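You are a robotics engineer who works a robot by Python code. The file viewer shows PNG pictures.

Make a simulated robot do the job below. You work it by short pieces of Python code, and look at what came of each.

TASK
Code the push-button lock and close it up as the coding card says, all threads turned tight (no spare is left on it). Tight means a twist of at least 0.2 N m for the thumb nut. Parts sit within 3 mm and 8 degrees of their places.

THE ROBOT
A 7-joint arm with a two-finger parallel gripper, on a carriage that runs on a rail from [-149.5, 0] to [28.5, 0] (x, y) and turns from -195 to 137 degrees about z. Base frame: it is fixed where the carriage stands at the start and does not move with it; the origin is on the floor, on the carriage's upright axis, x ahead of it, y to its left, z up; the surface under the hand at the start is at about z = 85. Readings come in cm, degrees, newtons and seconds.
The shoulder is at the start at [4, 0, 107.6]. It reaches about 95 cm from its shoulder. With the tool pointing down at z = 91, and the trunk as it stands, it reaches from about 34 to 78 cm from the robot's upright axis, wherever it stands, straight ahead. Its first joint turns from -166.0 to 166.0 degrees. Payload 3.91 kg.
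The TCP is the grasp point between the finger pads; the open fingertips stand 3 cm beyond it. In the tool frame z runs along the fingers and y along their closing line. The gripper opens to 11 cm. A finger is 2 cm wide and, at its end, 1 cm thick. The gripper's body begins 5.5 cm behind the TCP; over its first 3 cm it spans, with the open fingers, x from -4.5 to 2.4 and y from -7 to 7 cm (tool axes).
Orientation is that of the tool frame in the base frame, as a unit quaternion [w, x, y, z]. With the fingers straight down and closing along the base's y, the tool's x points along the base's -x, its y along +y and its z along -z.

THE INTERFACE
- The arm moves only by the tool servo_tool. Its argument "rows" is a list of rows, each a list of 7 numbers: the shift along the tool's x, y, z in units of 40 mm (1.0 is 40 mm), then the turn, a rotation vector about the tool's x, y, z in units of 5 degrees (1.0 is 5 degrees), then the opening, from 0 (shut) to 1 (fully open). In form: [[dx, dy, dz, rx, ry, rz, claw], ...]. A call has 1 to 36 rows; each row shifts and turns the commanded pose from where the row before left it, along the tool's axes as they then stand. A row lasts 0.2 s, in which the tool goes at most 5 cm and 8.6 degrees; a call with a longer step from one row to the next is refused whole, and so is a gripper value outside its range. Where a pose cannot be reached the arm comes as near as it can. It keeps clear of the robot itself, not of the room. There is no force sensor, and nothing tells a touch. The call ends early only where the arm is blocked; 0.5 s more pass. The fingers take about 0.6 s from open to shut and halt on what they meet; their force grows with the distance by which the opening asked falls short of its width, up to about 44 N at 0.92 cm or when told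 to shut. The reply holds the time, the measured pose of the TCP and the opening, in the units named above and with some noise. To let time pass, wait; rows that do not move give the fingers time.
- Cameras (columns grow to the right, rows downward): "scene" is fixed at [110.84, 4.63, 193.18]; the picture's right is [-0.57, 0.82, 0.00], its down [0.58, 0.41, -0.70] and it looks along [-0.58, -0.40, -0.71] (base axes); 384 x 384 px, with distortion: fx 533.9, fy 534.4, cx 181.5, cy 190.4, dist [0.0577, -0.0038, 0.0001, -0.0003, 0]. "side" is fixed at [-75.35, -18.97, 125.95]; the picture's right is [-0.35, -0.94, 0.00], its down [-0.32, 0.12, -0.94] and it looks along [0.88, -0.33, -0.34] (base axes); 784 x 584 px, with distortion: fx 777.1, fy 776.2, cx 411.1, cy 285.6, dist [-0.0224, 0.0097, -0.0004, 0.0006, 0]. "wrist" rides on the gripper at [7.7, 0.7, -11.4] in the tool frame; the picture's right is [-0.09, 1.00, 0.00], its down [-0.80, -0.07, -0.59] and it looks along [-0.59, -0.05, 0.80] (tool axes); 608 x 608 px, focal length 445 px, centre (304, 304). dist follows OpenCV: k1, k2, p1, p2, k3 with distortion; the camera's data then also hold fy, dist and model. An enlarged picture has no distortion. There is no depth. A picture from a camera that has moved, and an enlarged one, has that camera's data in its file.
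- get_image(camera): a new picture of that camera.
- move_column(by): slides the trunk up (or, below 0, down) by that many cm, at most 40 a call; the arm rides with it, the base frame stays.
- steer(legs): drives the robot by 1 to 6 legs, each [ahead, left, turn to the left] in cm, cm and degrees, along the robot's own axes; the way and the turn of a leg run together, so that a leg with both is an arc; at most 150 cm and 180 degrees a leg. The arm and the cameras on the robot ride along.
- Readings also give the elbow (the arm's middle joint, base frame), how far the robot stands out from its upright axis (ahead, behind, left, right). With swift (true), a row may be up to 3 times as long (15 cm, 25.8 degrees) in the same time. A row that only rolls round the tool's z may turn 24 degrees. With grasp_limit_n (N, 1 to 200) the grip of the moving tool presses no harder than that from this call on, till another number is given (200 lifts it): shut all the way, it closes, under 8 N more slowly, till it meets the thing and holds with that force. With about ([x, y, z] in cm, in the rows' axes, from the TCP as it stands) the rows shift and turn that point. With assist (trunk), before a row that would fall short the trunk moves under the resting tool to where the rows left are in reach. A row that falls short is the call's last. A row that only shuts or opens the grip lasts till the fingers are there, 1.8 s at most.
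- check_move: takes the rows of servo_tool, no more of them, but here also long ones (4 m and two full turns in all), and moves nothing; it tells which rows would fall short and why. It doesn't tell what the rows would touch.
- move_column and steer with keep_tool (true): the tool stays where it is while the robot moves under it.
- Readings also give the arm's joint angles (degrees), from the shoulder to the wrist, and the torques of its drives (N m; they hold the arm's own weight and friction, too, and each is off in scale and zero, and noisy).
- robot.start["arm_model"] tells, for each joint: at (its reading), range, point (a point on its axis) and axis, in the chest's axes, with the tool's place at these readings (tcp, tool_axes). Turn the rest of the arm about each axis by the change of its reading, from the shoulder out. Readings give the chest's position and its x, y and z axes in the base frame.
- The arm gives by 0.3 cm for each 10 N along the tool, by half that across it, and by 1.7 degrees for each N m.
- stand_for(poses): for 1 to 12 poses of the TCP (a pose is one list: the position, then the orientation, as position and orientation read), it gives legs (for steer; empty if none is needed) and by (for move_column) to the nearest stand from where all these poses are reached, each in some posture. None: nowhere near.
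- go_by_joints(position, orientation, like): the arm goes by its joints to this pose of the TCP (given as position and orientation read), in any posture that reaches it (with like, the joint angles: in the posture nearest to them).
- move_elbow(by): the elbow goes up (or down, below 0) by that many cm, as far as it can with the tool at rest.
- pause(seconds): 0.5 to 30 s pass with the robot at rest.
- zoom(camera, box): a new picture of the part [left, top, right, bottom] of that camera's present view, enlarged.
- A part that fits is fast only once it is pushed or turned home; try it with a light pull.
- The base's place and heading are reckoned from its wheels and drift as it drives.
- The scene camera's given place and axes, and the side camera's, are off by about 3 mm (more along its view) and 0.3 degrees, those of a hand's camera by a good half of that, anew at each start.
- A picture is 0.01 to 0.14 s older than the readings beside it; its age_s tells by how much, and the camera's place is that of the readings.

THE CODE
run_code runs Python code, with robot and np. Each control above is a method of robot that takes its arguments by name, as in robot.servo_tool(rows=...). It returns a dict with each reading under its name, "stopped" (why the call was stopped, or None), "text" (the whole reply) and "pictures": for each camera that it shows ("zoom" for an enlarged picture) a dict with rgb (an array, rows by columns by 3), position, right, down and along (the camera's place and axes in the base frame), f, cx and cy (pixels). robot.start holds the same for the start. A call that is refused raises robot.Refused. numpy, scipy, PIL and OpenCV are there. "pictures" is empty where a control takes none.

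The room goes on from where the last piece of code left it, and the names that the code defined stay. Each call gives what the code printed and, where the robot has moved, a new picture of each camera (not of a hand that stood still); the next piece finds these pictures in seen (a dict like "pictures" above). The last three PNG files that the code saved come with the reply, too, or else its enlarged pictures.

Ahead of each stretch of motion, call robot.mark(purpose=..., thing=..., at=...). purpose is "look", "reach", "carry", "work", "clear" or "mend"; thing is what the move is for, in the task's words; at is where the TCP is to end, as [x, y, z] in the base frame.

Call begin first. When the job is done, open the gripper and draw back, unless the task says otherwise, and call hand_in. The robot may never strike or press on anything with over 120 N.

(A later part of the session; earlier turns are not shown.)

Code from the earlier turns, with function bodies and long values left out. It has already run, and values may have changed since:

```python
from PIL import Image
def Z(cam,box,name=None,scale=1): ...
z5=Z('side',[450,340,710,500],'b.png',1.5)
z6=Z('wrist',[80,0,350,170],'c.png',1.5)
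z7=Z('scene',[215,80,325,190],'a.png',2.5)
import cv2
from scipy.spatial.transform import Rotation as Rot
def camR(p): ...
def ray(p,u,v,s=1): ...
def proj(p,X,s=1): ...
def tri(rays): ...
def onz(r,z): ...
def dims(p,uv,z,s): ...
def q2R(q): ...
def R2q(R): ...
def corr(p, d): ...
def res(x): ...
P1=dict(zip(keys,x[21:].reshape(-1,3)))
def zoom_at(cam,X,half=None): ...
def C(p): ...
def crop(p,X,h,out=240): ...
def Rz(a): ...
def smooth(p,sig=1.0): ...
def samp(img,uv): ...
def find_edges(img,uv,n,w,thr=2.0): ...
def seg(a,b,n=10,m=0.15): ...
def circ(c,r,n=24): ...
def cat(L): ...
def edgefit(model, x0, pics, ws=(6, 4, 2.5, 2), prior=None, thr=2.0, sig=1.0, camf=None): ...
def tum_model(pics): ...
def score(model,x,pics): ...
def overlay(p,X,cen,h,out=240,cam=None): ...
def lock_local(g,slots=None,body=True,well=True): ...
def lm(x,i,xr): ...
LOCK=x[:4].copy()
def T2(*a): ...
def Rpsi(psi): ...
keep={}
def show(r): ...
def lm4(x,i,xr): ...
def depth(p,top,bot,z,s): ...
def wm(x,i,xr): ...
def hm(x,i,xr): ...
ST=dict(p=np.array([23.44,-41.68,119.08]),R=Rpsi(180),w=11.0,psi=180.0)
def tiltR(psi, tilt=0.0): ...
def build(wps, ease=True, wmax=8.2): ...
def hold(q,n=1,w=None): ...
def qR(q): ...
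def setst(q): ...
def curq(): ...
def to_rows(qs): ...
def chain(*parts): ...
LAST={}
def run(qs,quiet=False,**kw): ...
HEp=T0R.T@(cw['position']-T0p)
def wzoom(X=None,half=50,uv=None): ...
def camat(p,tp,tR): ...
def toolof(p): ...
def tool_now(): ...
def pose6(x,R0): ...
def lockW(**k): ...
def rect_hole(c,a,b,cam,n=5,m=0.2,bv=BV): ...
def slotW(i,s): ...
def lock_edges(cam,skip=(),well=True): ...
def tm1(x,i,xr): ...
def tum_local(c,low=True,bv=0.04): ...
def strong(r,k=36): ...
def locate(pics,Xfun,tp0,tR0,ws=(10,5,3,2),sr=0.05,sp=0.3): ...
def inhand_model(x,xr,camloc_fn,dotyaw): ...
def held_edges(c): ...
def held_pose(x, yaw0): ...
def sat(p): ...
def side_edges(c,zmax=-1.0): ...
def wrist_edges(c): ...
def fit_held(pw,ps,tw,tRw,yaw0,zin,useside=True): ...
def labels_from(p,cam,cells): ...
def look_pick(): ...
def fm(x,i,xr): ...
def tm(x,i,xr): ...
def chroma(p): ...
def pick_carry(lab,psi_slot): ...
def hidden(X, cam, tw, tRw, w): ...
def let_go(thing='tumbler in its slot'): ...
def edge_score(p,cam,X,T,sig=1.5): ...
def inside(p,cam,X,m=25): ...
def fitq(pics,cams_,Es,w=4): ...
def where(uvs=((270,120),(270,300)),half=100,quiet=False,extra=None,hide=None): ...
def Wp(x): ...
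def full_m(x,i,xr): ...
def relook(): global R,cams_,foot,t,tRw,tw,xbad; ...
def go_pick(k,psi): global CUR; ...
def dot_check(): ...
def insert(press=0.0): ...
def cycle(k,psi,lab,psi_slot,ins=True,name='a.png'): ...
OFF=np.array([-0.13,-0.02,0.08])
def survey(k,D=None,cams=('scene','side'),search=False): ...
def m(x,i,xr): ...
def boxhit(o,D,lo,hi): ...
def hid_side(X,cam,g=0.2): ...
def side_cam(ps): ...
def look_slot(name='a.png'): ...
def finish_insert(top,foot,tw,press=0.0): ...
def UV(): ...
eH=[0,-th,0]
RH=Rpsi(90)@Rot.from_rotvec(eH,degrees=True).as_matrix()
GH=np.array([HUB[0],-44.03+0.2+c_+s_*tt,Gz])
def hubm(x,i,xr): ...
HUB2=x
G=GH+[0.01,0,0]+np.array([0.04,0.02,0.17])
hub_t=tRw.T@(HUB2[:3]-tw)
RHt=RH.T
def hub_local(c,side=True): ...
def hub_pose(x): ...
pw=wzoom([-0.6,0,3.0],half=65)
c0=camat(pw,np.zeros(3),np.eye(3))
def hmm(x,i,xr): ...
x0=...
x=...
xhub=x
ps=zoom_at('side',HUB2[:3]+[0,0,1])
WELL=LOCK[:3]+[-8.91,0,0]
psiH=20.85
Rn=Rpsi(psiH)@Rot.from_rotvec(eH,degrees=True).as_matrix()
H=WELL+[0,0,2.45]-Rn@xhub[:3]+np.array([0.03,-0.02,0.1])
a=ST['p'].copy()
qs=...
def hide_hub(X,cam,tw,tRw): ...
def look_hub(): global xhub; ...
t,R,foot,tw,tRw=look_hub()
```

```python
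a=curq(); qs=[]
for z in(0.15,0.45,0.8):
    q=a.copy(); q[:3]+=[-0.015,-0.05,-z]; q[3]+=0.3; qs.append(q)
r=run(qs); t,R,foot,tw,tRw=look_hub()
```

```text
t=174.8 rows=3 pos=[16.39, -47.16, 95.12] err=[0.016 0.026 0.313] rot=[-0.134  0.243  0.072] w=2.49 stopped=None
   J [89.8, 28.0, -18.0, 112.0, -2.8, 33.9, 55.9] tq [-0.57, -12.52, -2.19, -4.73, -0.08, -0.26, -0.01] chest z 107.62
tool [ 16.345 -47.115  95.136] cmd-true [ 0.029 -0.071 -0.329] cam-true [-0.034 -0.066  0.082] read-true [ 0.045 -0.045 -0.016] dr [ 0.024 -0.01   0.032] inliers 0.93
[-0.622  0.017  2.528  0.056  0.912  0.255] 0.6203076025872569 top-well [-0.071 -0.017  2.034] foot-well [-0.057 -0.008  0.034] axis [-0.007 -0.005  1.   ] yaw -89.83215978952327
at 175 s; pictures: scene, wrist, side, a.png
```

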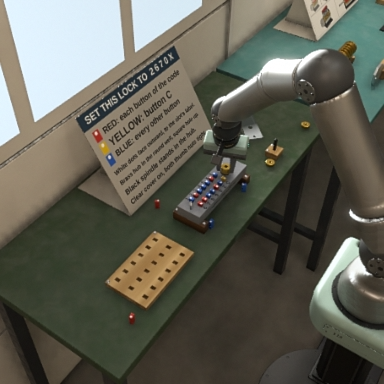

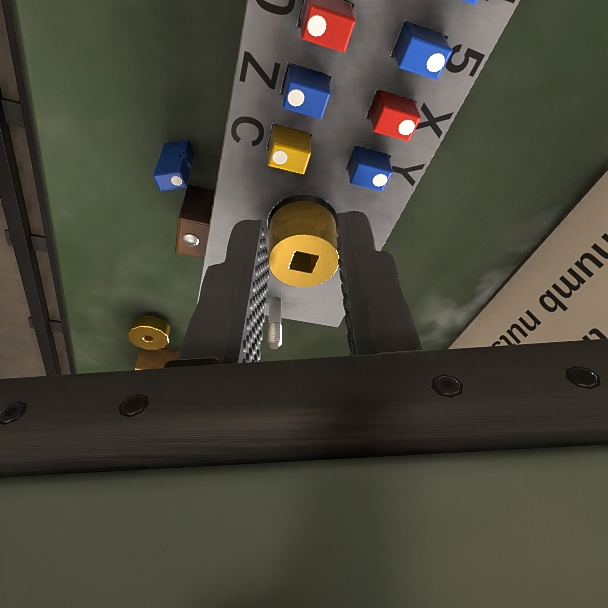

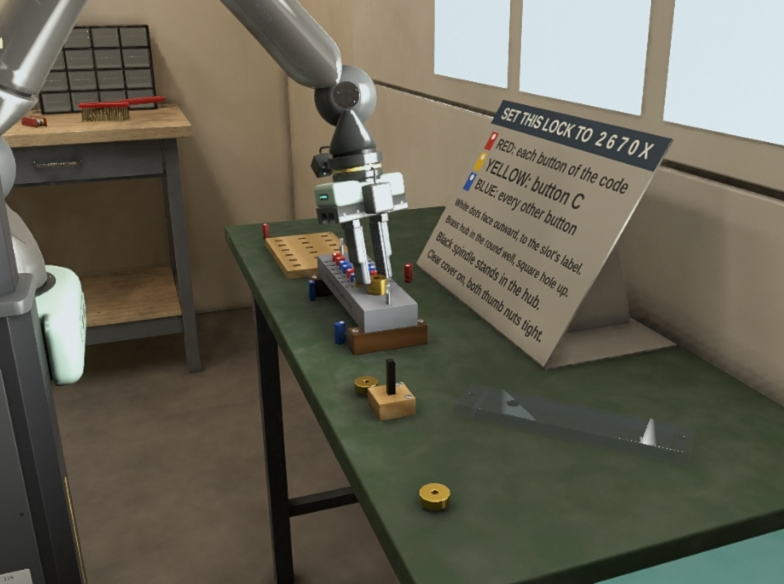

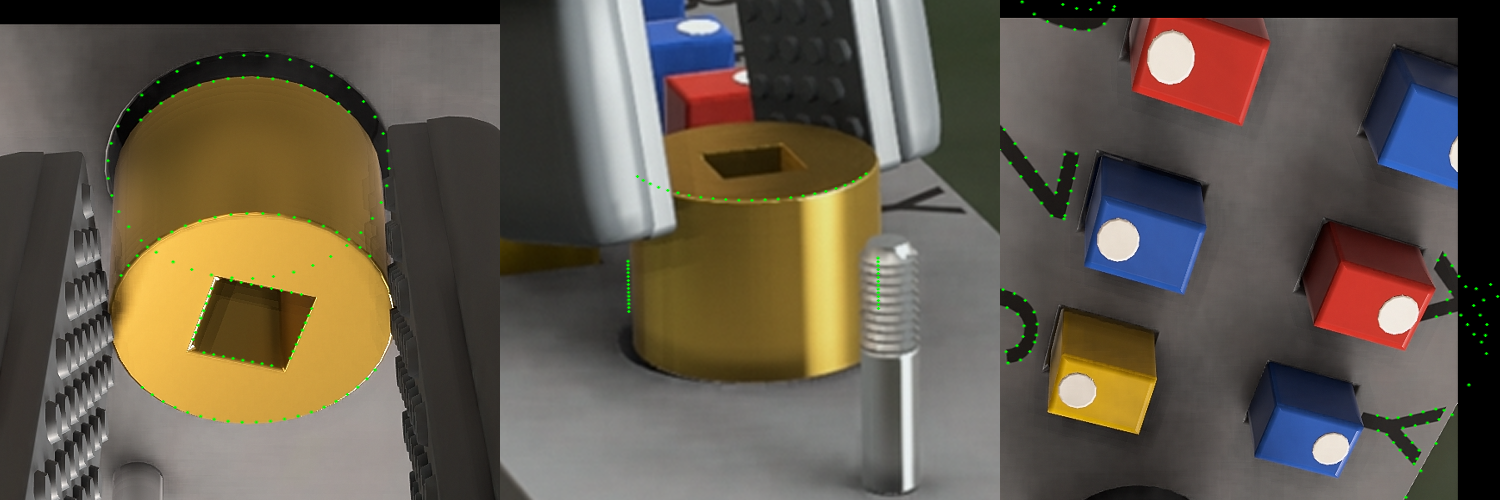

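```python
robot.mark(purpose='mend',thing='brass hub on the rim of the well',at=[float(v) for v in ST['p']+[0.11,0.07,0]])
a=curq(); qs=[]
for f,z in((0.3,0.42),(1,0.45),(1,0.25),(1,0.05)):
    q=a.copy(); q[:3]+=[0.11*f,0.07*f,z]; qs.append(q)
r=run(qs); t,R,foot,tw,tRw=look_hub()
```

```text
t=175.9 rows=4 pos=[16.32, -47.04, 94.75] err=[-0.164  0.076 -0.107] rot=[ 0.122  0.047 -0.08 ] w=2.5 stopped=None
   J [89.9, 28.3, -17.9, 112.2, -2.5, 33.6, 55.7] tq [-0.29, -16.36, -2.34, -6.24, -0.13, -0.14, -0.08] chest z 107.61
tool [ 16.415 -47.071  94.761] cmd-true [ 0.069 -0.045  0.097] cam-true [-0.021  0.04   0.089] read-true [-0.095  0.031 -0.011] dr [0.037 0.002 0.062] inliers 0.93
[-0.653  0.017  2.571  0.129  0.207  0.723] 0.4842344007762065 top-well [-0.027  0.023  1.616] foot-well [-0.027  0.031 -0.384] axis [-0.    -0.004  1.   ] yaw -90.35287010078864
at 176 s; pictures: scene, wrist, side, a.png
```

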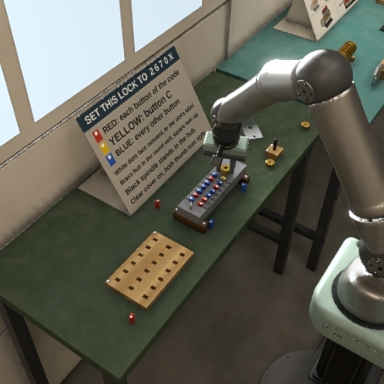

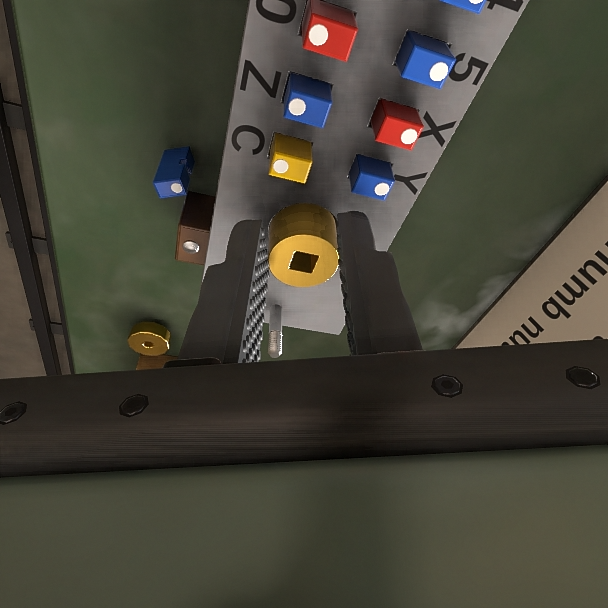

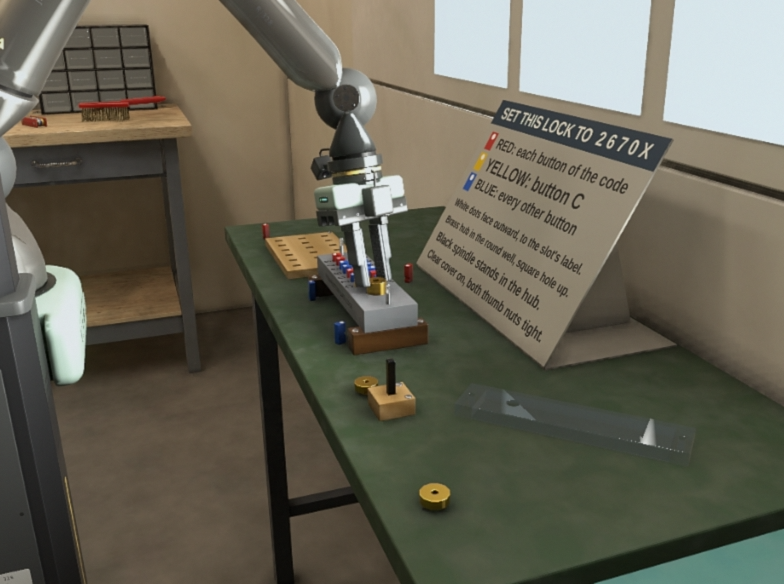

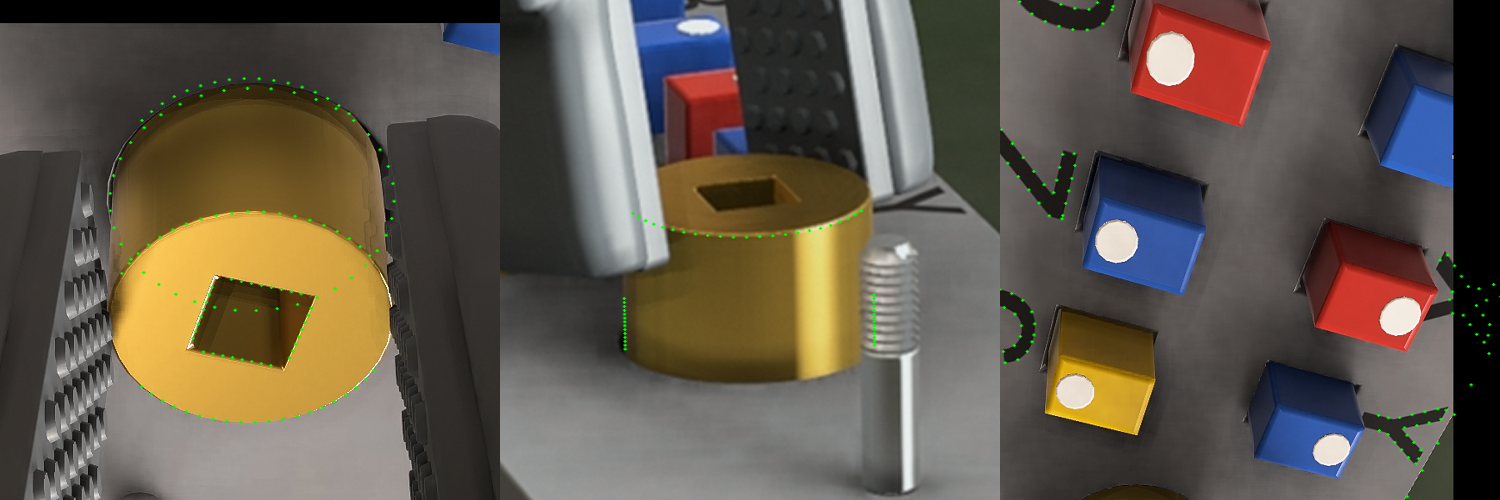

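```python
robot.mark(purpose='carry',thing='brass hub into the round well',at=[float(v) for v in ST['p']-[0,0,0.66]])
r=run(chain([dict(p=ST['p']+[0.0,0,-0.68],v=0.4)])); t,R,foot,tw,tRw=look_hub()
```

```text
t=176.8 rows=3 pos=[16.52, -46.93, 94.15] err=[ 0.036  0.186 -0.027] rot=[-0.023  0.136 -0.183] w=2.49 stopped=None
   J [89.8, 28.9, -17.9, 112.6, -2.3, 32.6, 55.8] tq [-0.81, -14.36, -2.22, -5.24, -0.12, -0.12, -0.05] chest z 107.62
tool [ 16.465 -47.003  94.144] cmd-true [ 0.019 -0.113  0.033] cam-true [-0.071 -0.046  0.134] read-true [0.055 0.073 0.006] dr [ 0.054 -0.008  0.08 ] inliers 0.92
[-0.631  0.017  2.529  0.508  1.194  0.33 ] 0.44068233422318304 top-well [0.047 0.095 1.039] foot-well [ 0.071  0.125 -0.961] axis [-0.012 -0.015  1.   ] yaw -90.03915979764602
at 177 s; pictures: scene, wrist, side, a.png
```

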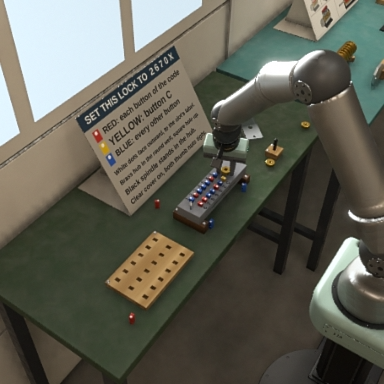

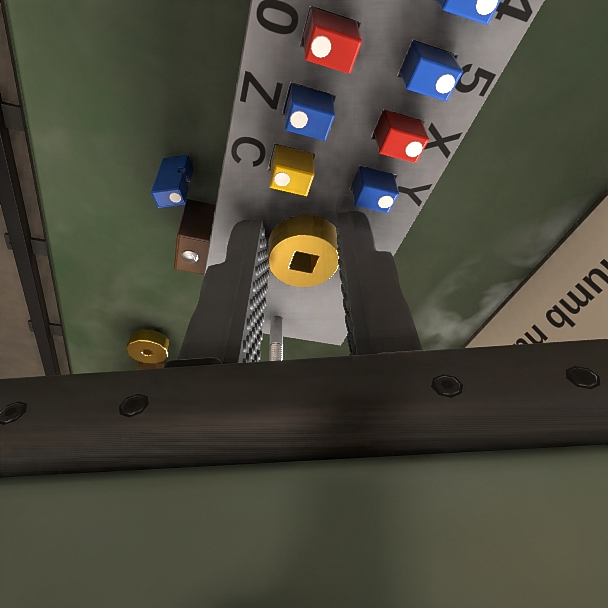

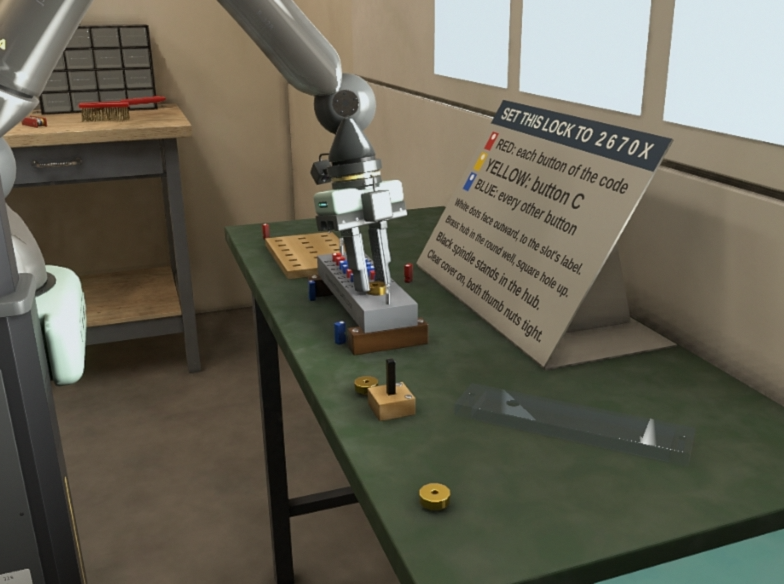

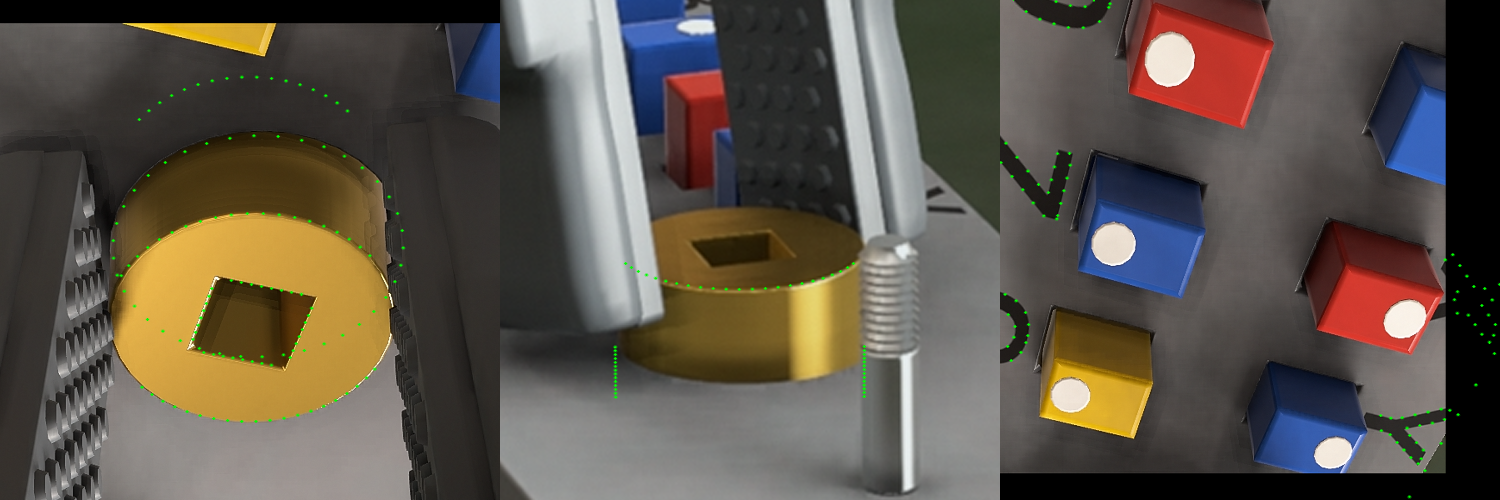

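```python
now={k:[zoom_at(c,X) for c in('scene','side')] for k,X in dict(nut1=P1['nut1'],nut2=P1['nut2'],spindle=P1['spindle']-[0,0,2],cov_h1=P1['cov_h1'],cov_h2=P1['cov_h2']).items()}
def cr(p,X,h,out=450): return overlay(p,np.zeros((0,3)),X,h,out)
Image.fromarray(np.vstack([np.hstack([cr(now['spindle'][1],P1['spindle']-[0,0,2.3],200),cr(keep['spindle'][2],P1['spindle']-[0,0,2],130),cr(now['nut2'][1],P1['nut2']-[0,0,.5],130)]),
 np.hstack([cr(keep['nut1'][2],P1['nut1'],130),cr(now['nut1'][1],P1['nut1']-[0,0,.5],110),cr(keep['studA'][1],P1['studA_base']+[0,0,1.3],80)])])).save('a.png')
def boost(im): return np.clip((im.astype(float)-30)*2.6,0,255).astype(np.uint8)
Image.fromarray(np.hstack([boost(cr(now['cov_h1'][1],P1['cov_h1']+[-1,-1,0],230,500)),boost(cr(now['cov_h2'][1],P1['cov_h2'],230,500)),cr(keep['cov_h1'][2],P1['cov_h1']+[-1,-1,0],290,500)])).save('b.png')
```

```text
at 177 s; pictures: a.png, b.png
```

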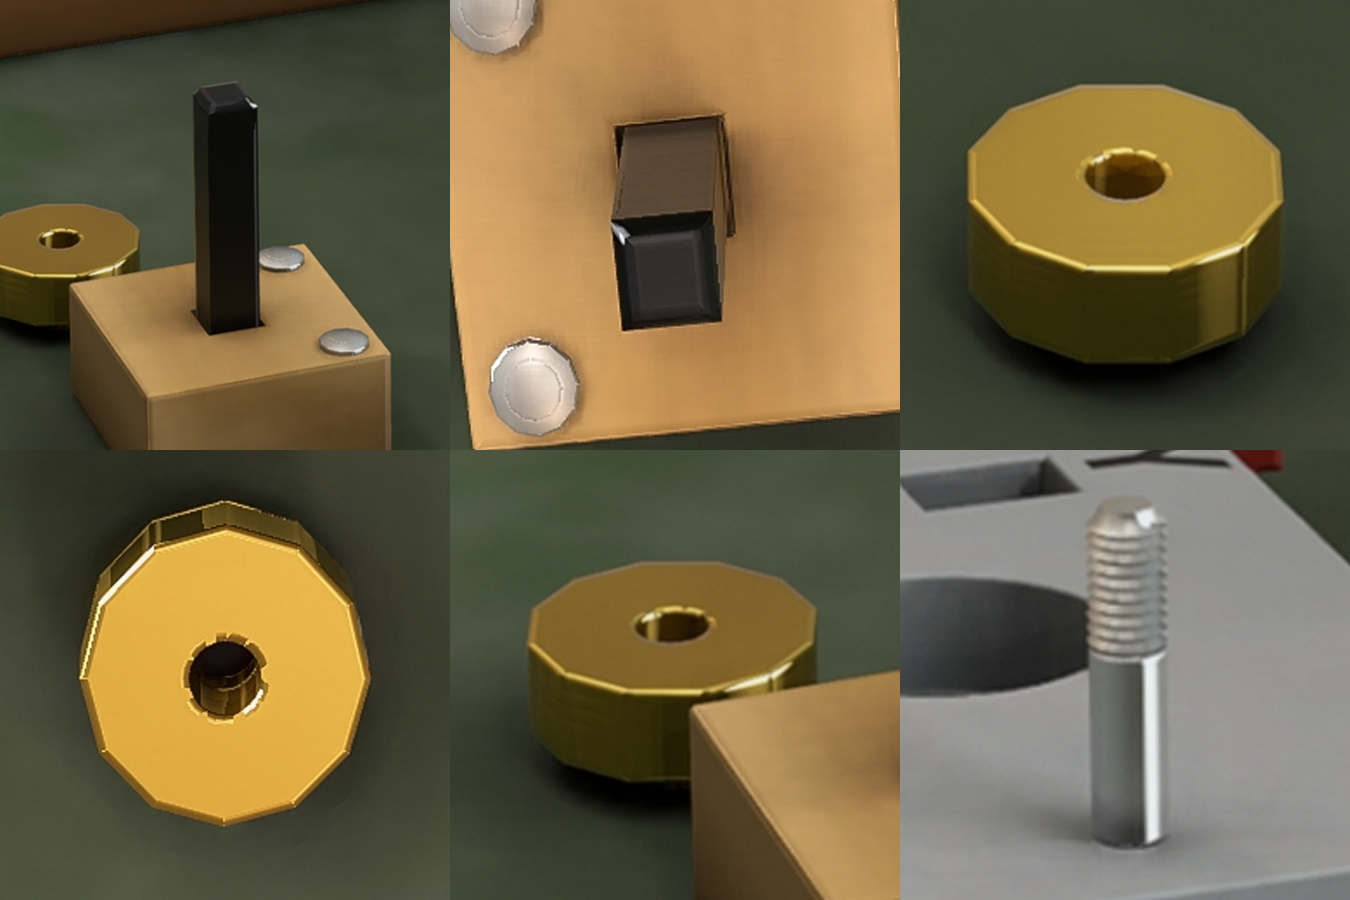

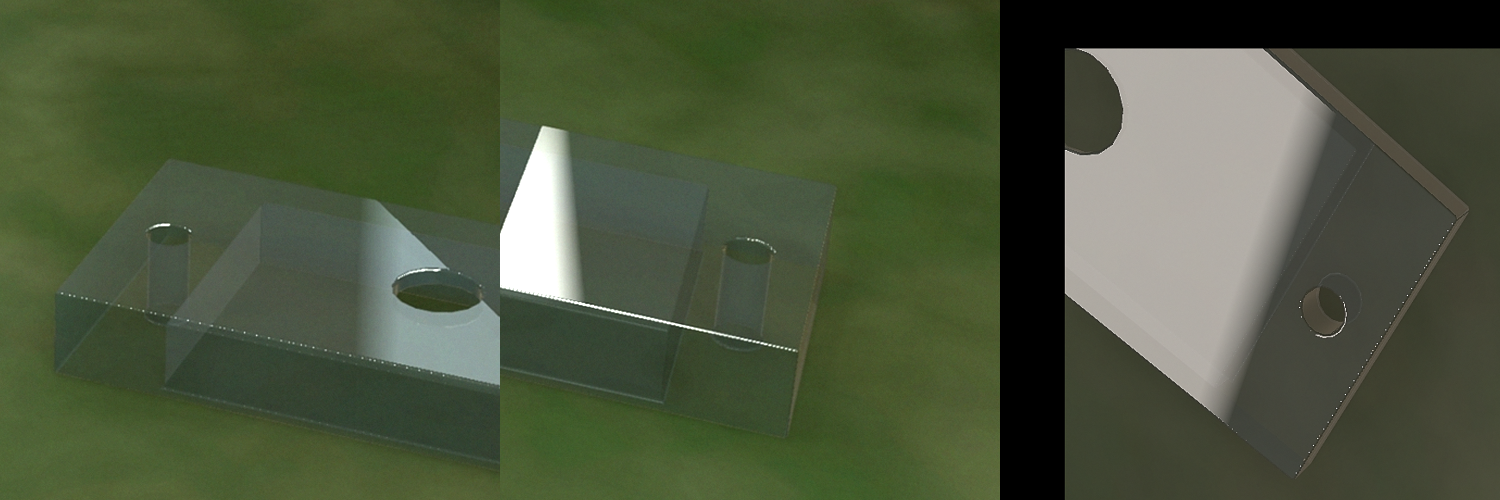

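```python
def spin_edges(c,z0=-0.2,z1=-3.6,top=True,L=None):
    a=0.4; out=[]; vis={(ax,sg):sg*c[ax]>a for ax in(0,1) for sg in(1,-1)}
    for sx in(1,-1):
        for sy in(1,-1):
            if vis[0,sx]!=vis[1,sy]: out.append(seg((sx*a,sy*a,z0),(sx*a,sy*a,z1),20,0.02))
    for (ax,sg),v in vis.items():
        A=np.zeros(3);B=A.copy(); steep=c[2]>abs(c[ax])
        if top and not v:
            h,z=(a,-0.1) if steep else (a-0.1,0); A[ax]=B[ax]=sg*h; A[1-ax]=-h;B[1-ax]=h;A[2]=B[2]=z; out.append(seg(A,B,12,0.15))
        if L and v and abs(c[ax])>abs(c[1-ax]):
            h,z=(a,-L+0.12) if steep else (a-0.1,-L); A[ax]=B[ax]=sg*h; A[1-ax]=-h;B[1-ax]=h;A[2]=B[2]=z; out.append(seg(A,B,20,0.15))
    return cat(out)
pics=now['spindle']+[keep['spindle'][2]]; cp=[C(p)['position'] for p in pics]
def sm_(x,i,xr):
    X,T=spin_edges(Rz(xr[3]).T@(cp[i]-xr[:3])); R=Rz(x[3]); return X@R.T+x[:3],T@R.T
x,e,n,_=edgefit(sm_,np.r_[P1['spindle']+[0,0,.05],0],pics,ws=(6,4,3,2)); print('spindle',x,e); SP=x
tiles=[overlay(p,sm_(x,i,x)[0],x[:3]-[0,0,1.5],h,330) for i,(p,h) in enumerate(zip(pics,(70,150,130)))]
def nut_edges(r,c=None,hole=True):
    V=[(r*np.cos(a),r*np.sin(a),0) for a in np.radians(15+30*np.arange(13))]
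    return cat([seg(V[j],V[j+1],5,0.2) for j in range(12)]+([circ((0,0,0),0.34,16)] if hole else []))
NUT={}
for k,pics in(('nut1',now['nut1']+[keep['nut1'][2]]),('nut2',now['nut2'])):
    def nm(x,i,xr):
        X,T=nut_edges(x[4]); R=Rz(x[3]); return X@R.T+x[:3],T@R.T
    x0=max([np.r_[P1[k],a,1.33] for a in range(-15,15,2)],key=lambda x:score(nm,x,pics))
    x,e,n,_=edgefit(nm,x0,pics,ws=(6,4,3,2)); print(k,x,e); NUT[k]=x; tiles.append(overlay(pics[-1],nm(x,0,x)[0],x[:3],130,330))
# cover: origin at the top centre, x toward the end with the spindle hole
def cov_local(g,z=0,holes=True):
    hl,hw,h1,r1,H,RH_=g; cs=[(hl,hw,z),(-hl,hw,z),(-hl,-hw,z),(hl,-hw,z)]
    out=[seg(cs[j],cs[(j+1)%4],(80,24)[j%2],0.03) for j in range(4)]
    if holes: out+=[circ((h1,0,z),r1,24),circ((-h1,0,z),r1,24),circ((H,0,z),RH_,30)]
    return cat(out)
pics=[z5,z6,z7,keep['cov_h1'][2],keep['cov_H'][2],now['cov_h1'][1],now['cov_h2'][1]]
def cm(x,i,xr):
    X,T=cov_local(x[4:]); R=Rz(x[3]); return X@R.T+x[:3],T@R.T
x,e,n,_=edgefit(cm,np.r_[(P1['cov_h1']+P1['cov_h2'])/2,45,12,2.55,10.83,0.38,6.2,0.75],pics,ws=(4,3,2,2),thr=1.0); print('cover',x,e,n); COV=x
tiles.append(overlay(pics[3],cm(x,0,x)[0],P1['cov_h1']+[-1,-1,0],290,330))
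Image.fromarray(np.vstack([np.hstack(tiles[:3]),np.hstack(tiles[3:])])).save('a.png')
```

```text
spindle [ -4.996 -42.501  90.864  -0.585] 0.3166834874977694
nut1 [ -0.139 -41.211  86.281   9.722   1.352] 0.380844999107956
nut2 [-22.377 -40.52   86.259   9.391   1.363] 0.2973680075348805
cover [-15.184 -58.47   86.453  44.978  11.922   2.589  10.849   0.351   6.229   0.721] 0.385807018191462 1032
at 177 s; pictures: a.png
```

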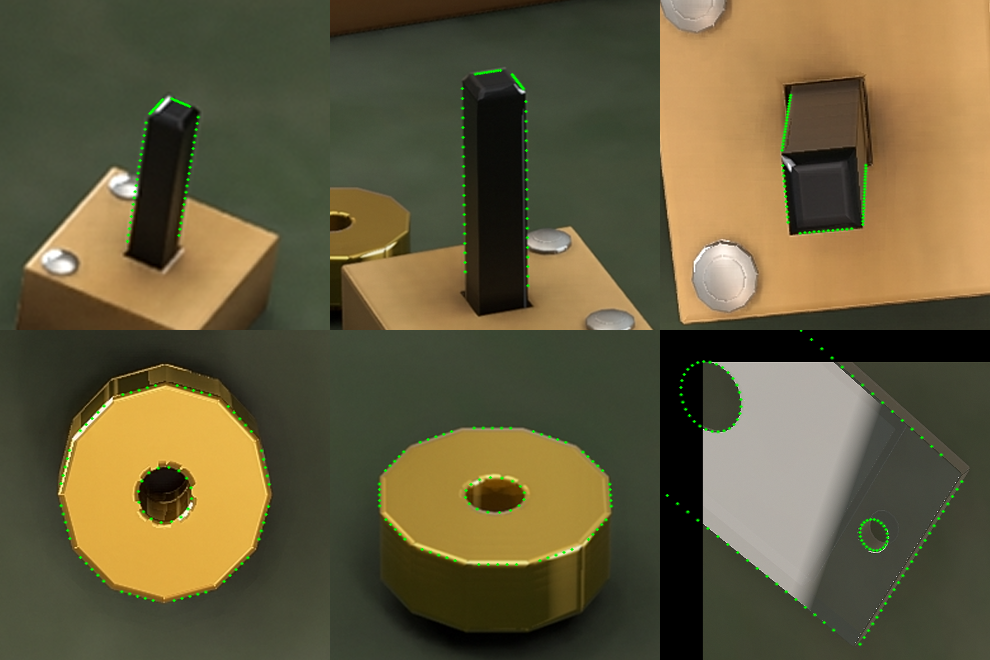

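```python
a=ST['p'].copy()
robot.mark(purpose='clear',thing='brass hub in the well',at=[float(a[0])-2,float(a[1])+2,98.5])
run(chain(('hold',1,3.1),[dict(p=a+[0,0,2.2],v=1.3,r=1.0),dict(p=[13.0,-44.0,98.6],psi=0,e=[0,0,0],w=1.7,v=2.2)]))
robot.mark(purpose='reach',thing='black spindle',at=[float(SP[0]),float(SP[1]),92.7])
r0=LAST['r']; r=robot.steer(legs=[[-17,0,0]]); show(r); LAST['r']=r
dlt=np.array(r['position'])-np.array(r0['position']); print(dlt, r['chest axes'],r0['chest axes'],np.array(r['chest position'])-r0['chest position'])
ST['p']=ST['p']+np.r_[0.5*(dlt+np.array(r['chest position'])-r0['chest position'])[:2],0]
tp,tR=tool_now(); print(ST['p'],tp)
```

```text
t=179.2 rows=7 pos=[12.76, -43.88, 98.45] err=[-0.24  0.12 -0.15] rot=[ 0.    -0.115  0.229] w=1.68 stopped=None
   J [98.6, 25.2, -18.7, 108.6, 10.7, 47.8, 57.1] tq [-0.25, -14.98, -2.16, -6.97, -0.04, 0.1, -0.13] chest z 107.61
t 180.8 pos [-4.3, -44.04, 98.49] q [0.0, 1.0, 0.003, 0.001] w 1.68 stopped None
  J [98.6, 25.2, -18.7, 108.6, 10.7, 47.8, 57.1] tq [-0.47, -15.86, -1.86, -6.36, -0.12, -0.04, -0.07] chest [10.84, 0.01, 107.69]
[-17.06  -0.16   0.04] [[1.0, 0.0045, 0.0002], [-0.0045, 1.0, 0.0], [-0.0002, 0.0, 1.0]] [[1.0, 0.0026, 0.0], [-0.0026, 1.0, 0.0001], [0.0, -0.0001, 1.0]] [-17.16   0.07   0.08]
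[ -4.11  -44.045  98.6  ] [ -4.157 -44.188  98.532]
at 181 s; pictures: scene, wrist, side
```

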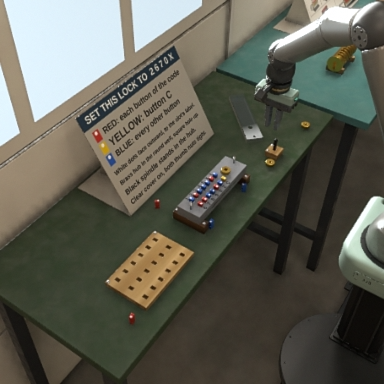

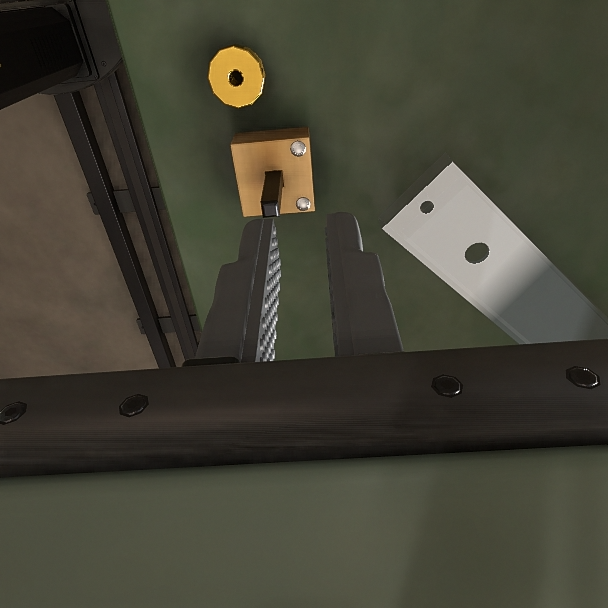

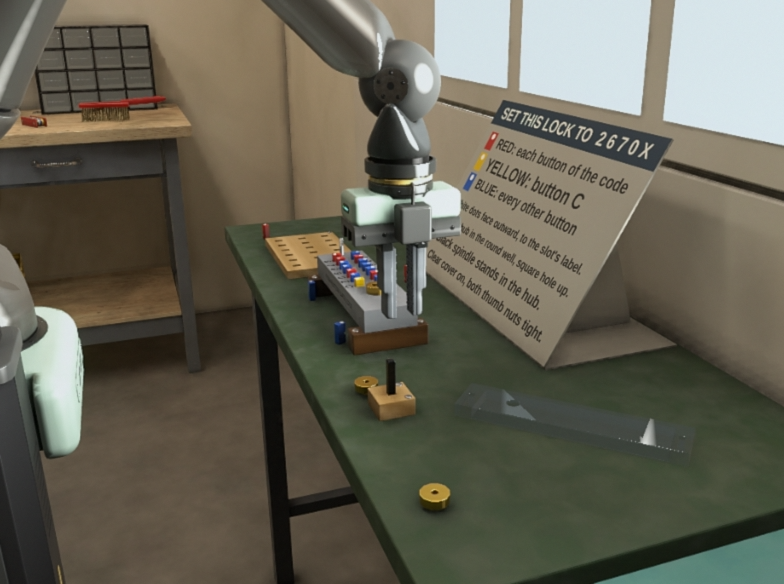

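```python
def locate_any(pics,Es,rng=0.5,sr=0.08,t0=None):
    tp,tR=toolof(pics[0])
    if t0 is None: t0=0.5*(tp-OFF)+0.5*(np.array(LAST['r']['position'])-OFF*[1,1,0])
    Ei=[(E[0][k],E[1][k]) for p,E in zip(pics,Es) for k in[inside(p,camat(p,t0,tR),E[0])]]
    sc=lambda t:sum(edge_score(p,camat(p,t,tR),*e).sum() for p,e in zip(pics,Ei) if len(e[0]))
    g=np.arange(-rng,rng+.01,.04); t1=max([t0+[a,b,0] for a in g for b in g],key=sc)
    tw,tRw,dr,e,n=locate(pics,lambda i:Es[i],t1,tR,ws=(7,4,3,2),sr=sr,sp=0.15)
    q=fitq(pics,[camat(p,tw,tRw) for p in pics],Es)
    print('tool',tw,'cmd-true',ST['p']-tw,'cam-true',tp-tw,'read-true',np.array(LAST['r']['position'])-tw,'dr',dr,'inliers',round(q,2)); return tw,tRw,q
def Wd(E,x): R=Rz(x[3]); return E[0]@R.T+x[:3],E[1]@R.T
tp,tR=tool_now(); cam=tp+tR@HEp
pS=wzoom(uv=(272,190)); pN=wzoom(uv=(236,76)); pC=wzoom(uv=(450,220),half=75)
ES=Wd(spin_edges(Rz(SP[3]).T@(cam-SP[:3])),SP); EN=circ(NUT['nut1'][:3],1.32,48); EC=Wd(cov_local(COV[4:]),COV)
tw,tRw,q=locate_any([pS,pN,pC],[ES,EN,EC])
cN=camat(pN,tw,tRw)
def nm(x,i,xr): return Wd(nut_edges(1.346),x)
x0=max([np.r_[NUT['nut1'][:3],a] for a in range(-15,15,1)],key=lambda x:edge_score(pN,cN,*nm(x,0,x)).mean())
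x,e,n,_=edgefit(nm,x0,[pN],ws=(4,3,2),camf=lambda x,i:cN,prior=lambda x:strong([(x[2]-86.28)/0.01],9)); print('nut1',x,e); NUT['nut1']=x
Image.fromarray(np.hstack([overlay(pS,ES[0],SP[:3]-[0,0,1.5],200,450,camat(pS,tw,tRw)),overlay(pN,nm(x,0,x)[0],x[:3],250,450,cN),overlay(pC,EC[0],P1['cov_h1']+[-1.5,-1.5,0],300,450,camat(pC,tw,tRw))])).save('a.png')
assert q>0.6
B2=ST['p']-tw
```

```text
tool [ -4.178 -44.053  98.589] cmd-true [0.068 0.008 0.011] cam-true [ 0.021 -0.135 -0.058] read-true [-0.122  0.013 -0.099] dr [ 0.001  0.004 -0.032] inliers 0.64
nut1 [ -0.127 -41.225  86.277   9.857] 0.5540008497179914
at 181 s; pictures: a.png
```

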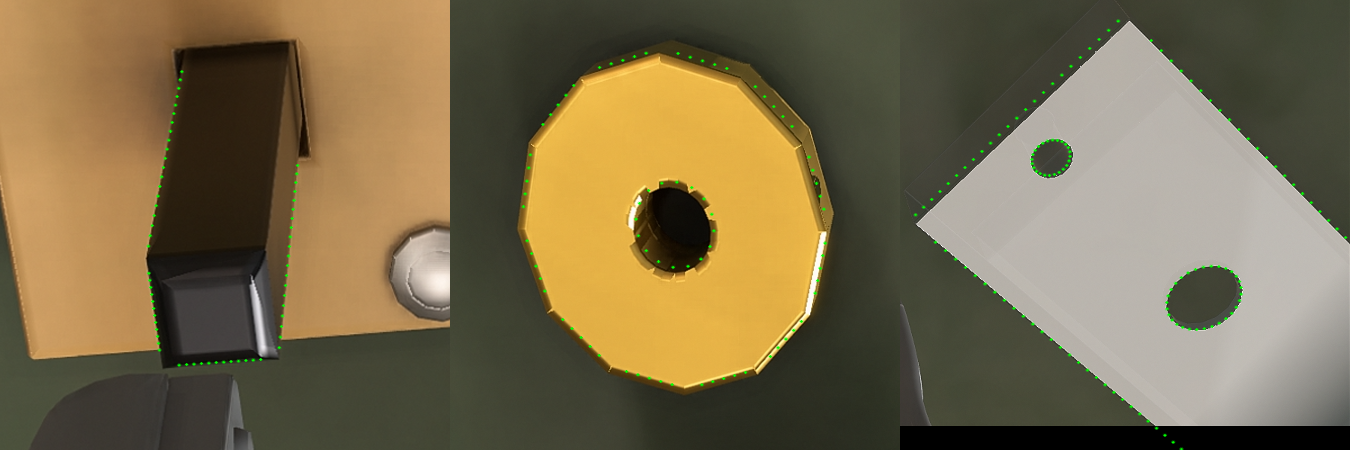

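```python
BIAS=np.array([0.05,0.0,0.07]); OFF=np.array([-0.08,-0.04,0.03])
SGD=1.3
r=run(chain([dict(p=SP[:3]+BIAS+[0,0,5.5],psi=-0.6,v=1.6,r=0.8),dict(p=SP[:3]+BIAS+[0,0,3.7],v=1.4)]))
pS=wzoom(uv=(300,215)); pN=wzoom(uv=(270,50)); cam=tool_now()[0]+ST['R']@HEp
ES=Wd(spin_edges(Rz(SP[3]).T@(cam-SP[:3])),SP); EN=circ(NUT['nut1'][:3],1.32,48)
tw,tRw,q=locate_any([pS,pN],[ES,EN],rng=0.3)
Image.fromarray(overlay(pS,ES[0],SP[:3]-[0,0,1.5],250,450,camat(pS,tw,tRw))).save('a.png'); assert q>0.55
G=ST['p']+(SP[:3]+[0,0,3-SGD]-tw); assert np.abs(G-ST['p'])[:2].max()<0.3
r=run(chain([dict(p=G+[0,0,1.3],v=0.9,r=0.3),dict(p=G,v=0.9)],('hold',1,0.0)),grasp_limit_n=18)
ps=zoom_at('side',SP[:3]); Image.fromarray(ps['rgb']).save('b.png')
```

```text
t=182.6 rows=4 pos=[-4.85, -42.49, 94.49] err=[ 0.096  0.011 -0.144] rot=[-0.001 -0.115  0.371] w=1.68 stopped=None
   J [100.2, 27.8, -18.3, 112.5, 12.8, 41.7, 54.3] tq [-0.51, -16.19, -2.27, -5.86, -0.08, -0.06, -0.1] chest z 107.69
tool [ -4.81  -42.476  94.728] cmd-true [-0.137 -0.025 -0.094] cam-true [-0.068 -0.118  0.113] read-true [-0.04  -0.014 -0.238] dr [-0.025 -0.01  -0.068] inliers 0.57
t=184.7 rows=5 pos=[-5.12, -42.39, 92.25] err=[ 0.013  0.136 -0.22 ] rot=[-0.001 -0.115  0.371] w=0.69 stopped=None
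   J [101.0, 30.3, -17.7, 112.9, 14.2, 38.9, 52.9] tq [-0.3, -16.34, -2.18, -5.71, -0.05, 0.09, -0.06] chest z 107.69
at 185 s; pictures: scene, wrist, side, a.png, b.png
```

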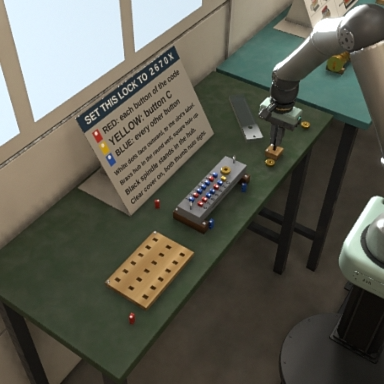

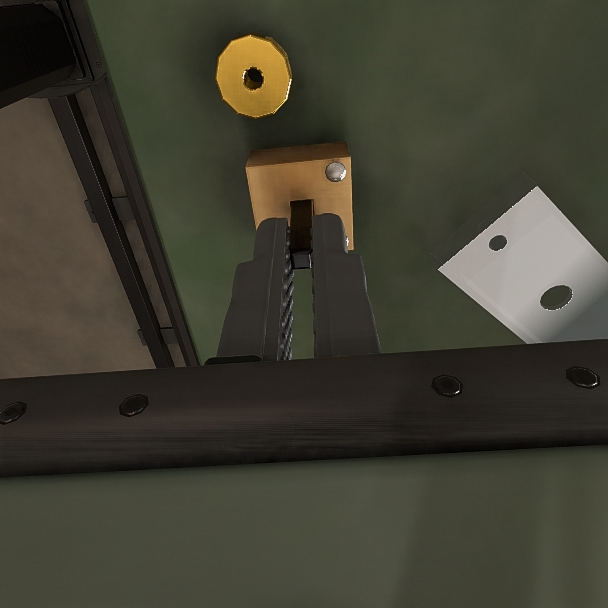

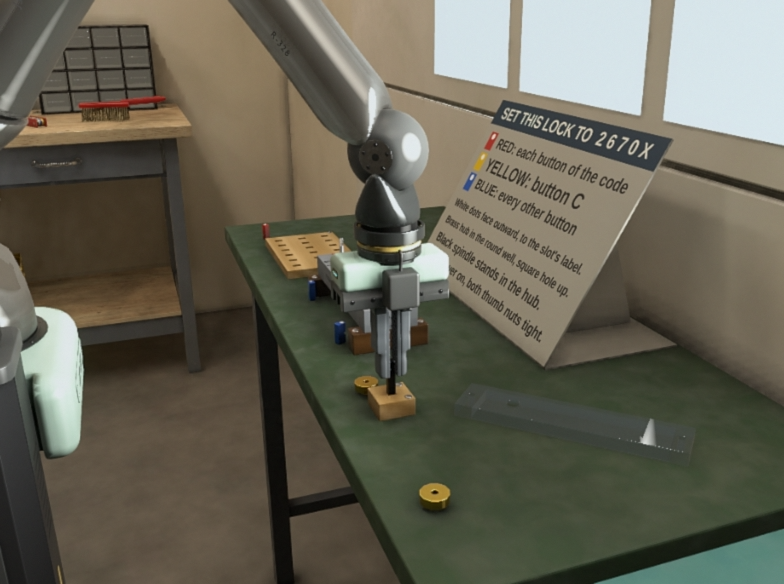

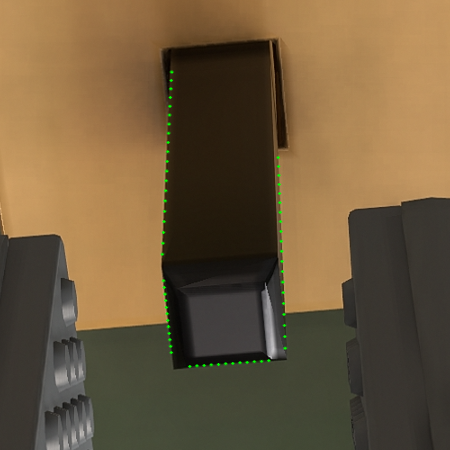

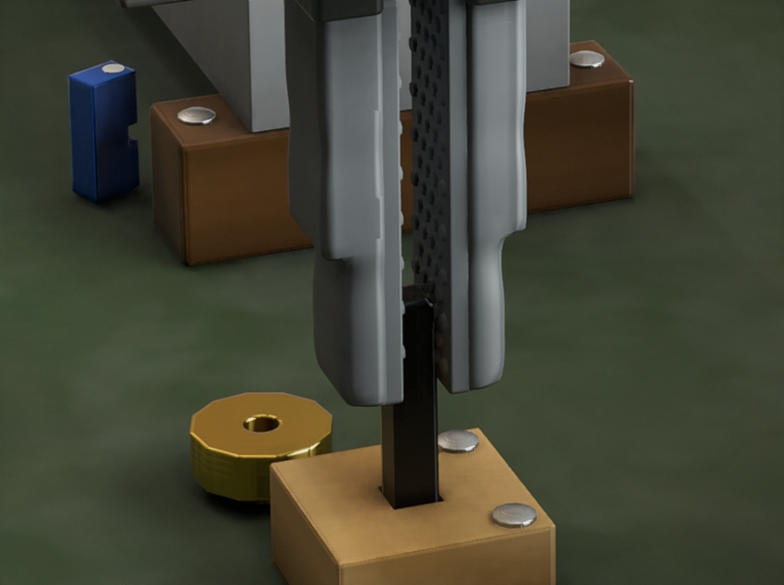

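```python
a=ST['p'].copy(); H=WELL+BIAS+[0,0,1.03+7.35+0.2]
robot.mark(purpose='carry',thing='black spindle to the hub',at=[float(WELL[0]),float(WELL[1]),97.2])
r=run(chain([dict(p=a+[0,0,2.4],v=1.2),dict(p=np.r_[a[:2],102.2],v=3,r=3.5),dict(p=np.r_[H[:2],102.2],psi=0,v=3.4,r=1.6),dict(p=H,v=1.1)]))
def hide_sp(X,cam,tw,tRw):
    o=tRw.T@(cam-tw); D=(X-cam)@tRw; return boxhit(o,D,[-.7,-.55,1],[.7,.55,7.4])|boxhit(cam,X-cam,WELL+[-1.45,-1.45,-.1],WELL+[1.45,1.45,1.1])
tw,tRw,pics,E=where(((300,100),(240,100),(360,100),(300,300)),hide=hide_sp)
pw=wzoom(uv=(303,222),half=56); ps=zoom_at('side',WELL+[0,0,3]); 
Image.fromarray(np.hstack([cv2.resize(pw['rgb'],(800,800)),overlay(ps,np.zeros((0,3)),WELL+[0,0,3],200,800)])).save('a.png')
```

```text
t=187.9 rows=14 pos=[15.4, -47.58, 99.38] err=[ 0.004 -0.052 -0.038] rot=[0.115 0.    0.344] w=0.69 stopped=None
   J [78.0, 23.4, -14.0, 109.2, 7.3, 48.3, 84.2] tq [-0.41, -15.56, -2.13, -6.8, 0.0, 0.0, -0.08] chest z 107.72
tool [ 15.493 -47.52   99.373] cmd-true [-0.096 -0.008  0.045] cam-true [-0.107  0.028  0.09 ] read-true [-0.093 -0.06   0.007] dr [ 0.026 -0.001  0.056] inliers 0.98
at 188 s; pictures: scene, wrist, side, a.png
```

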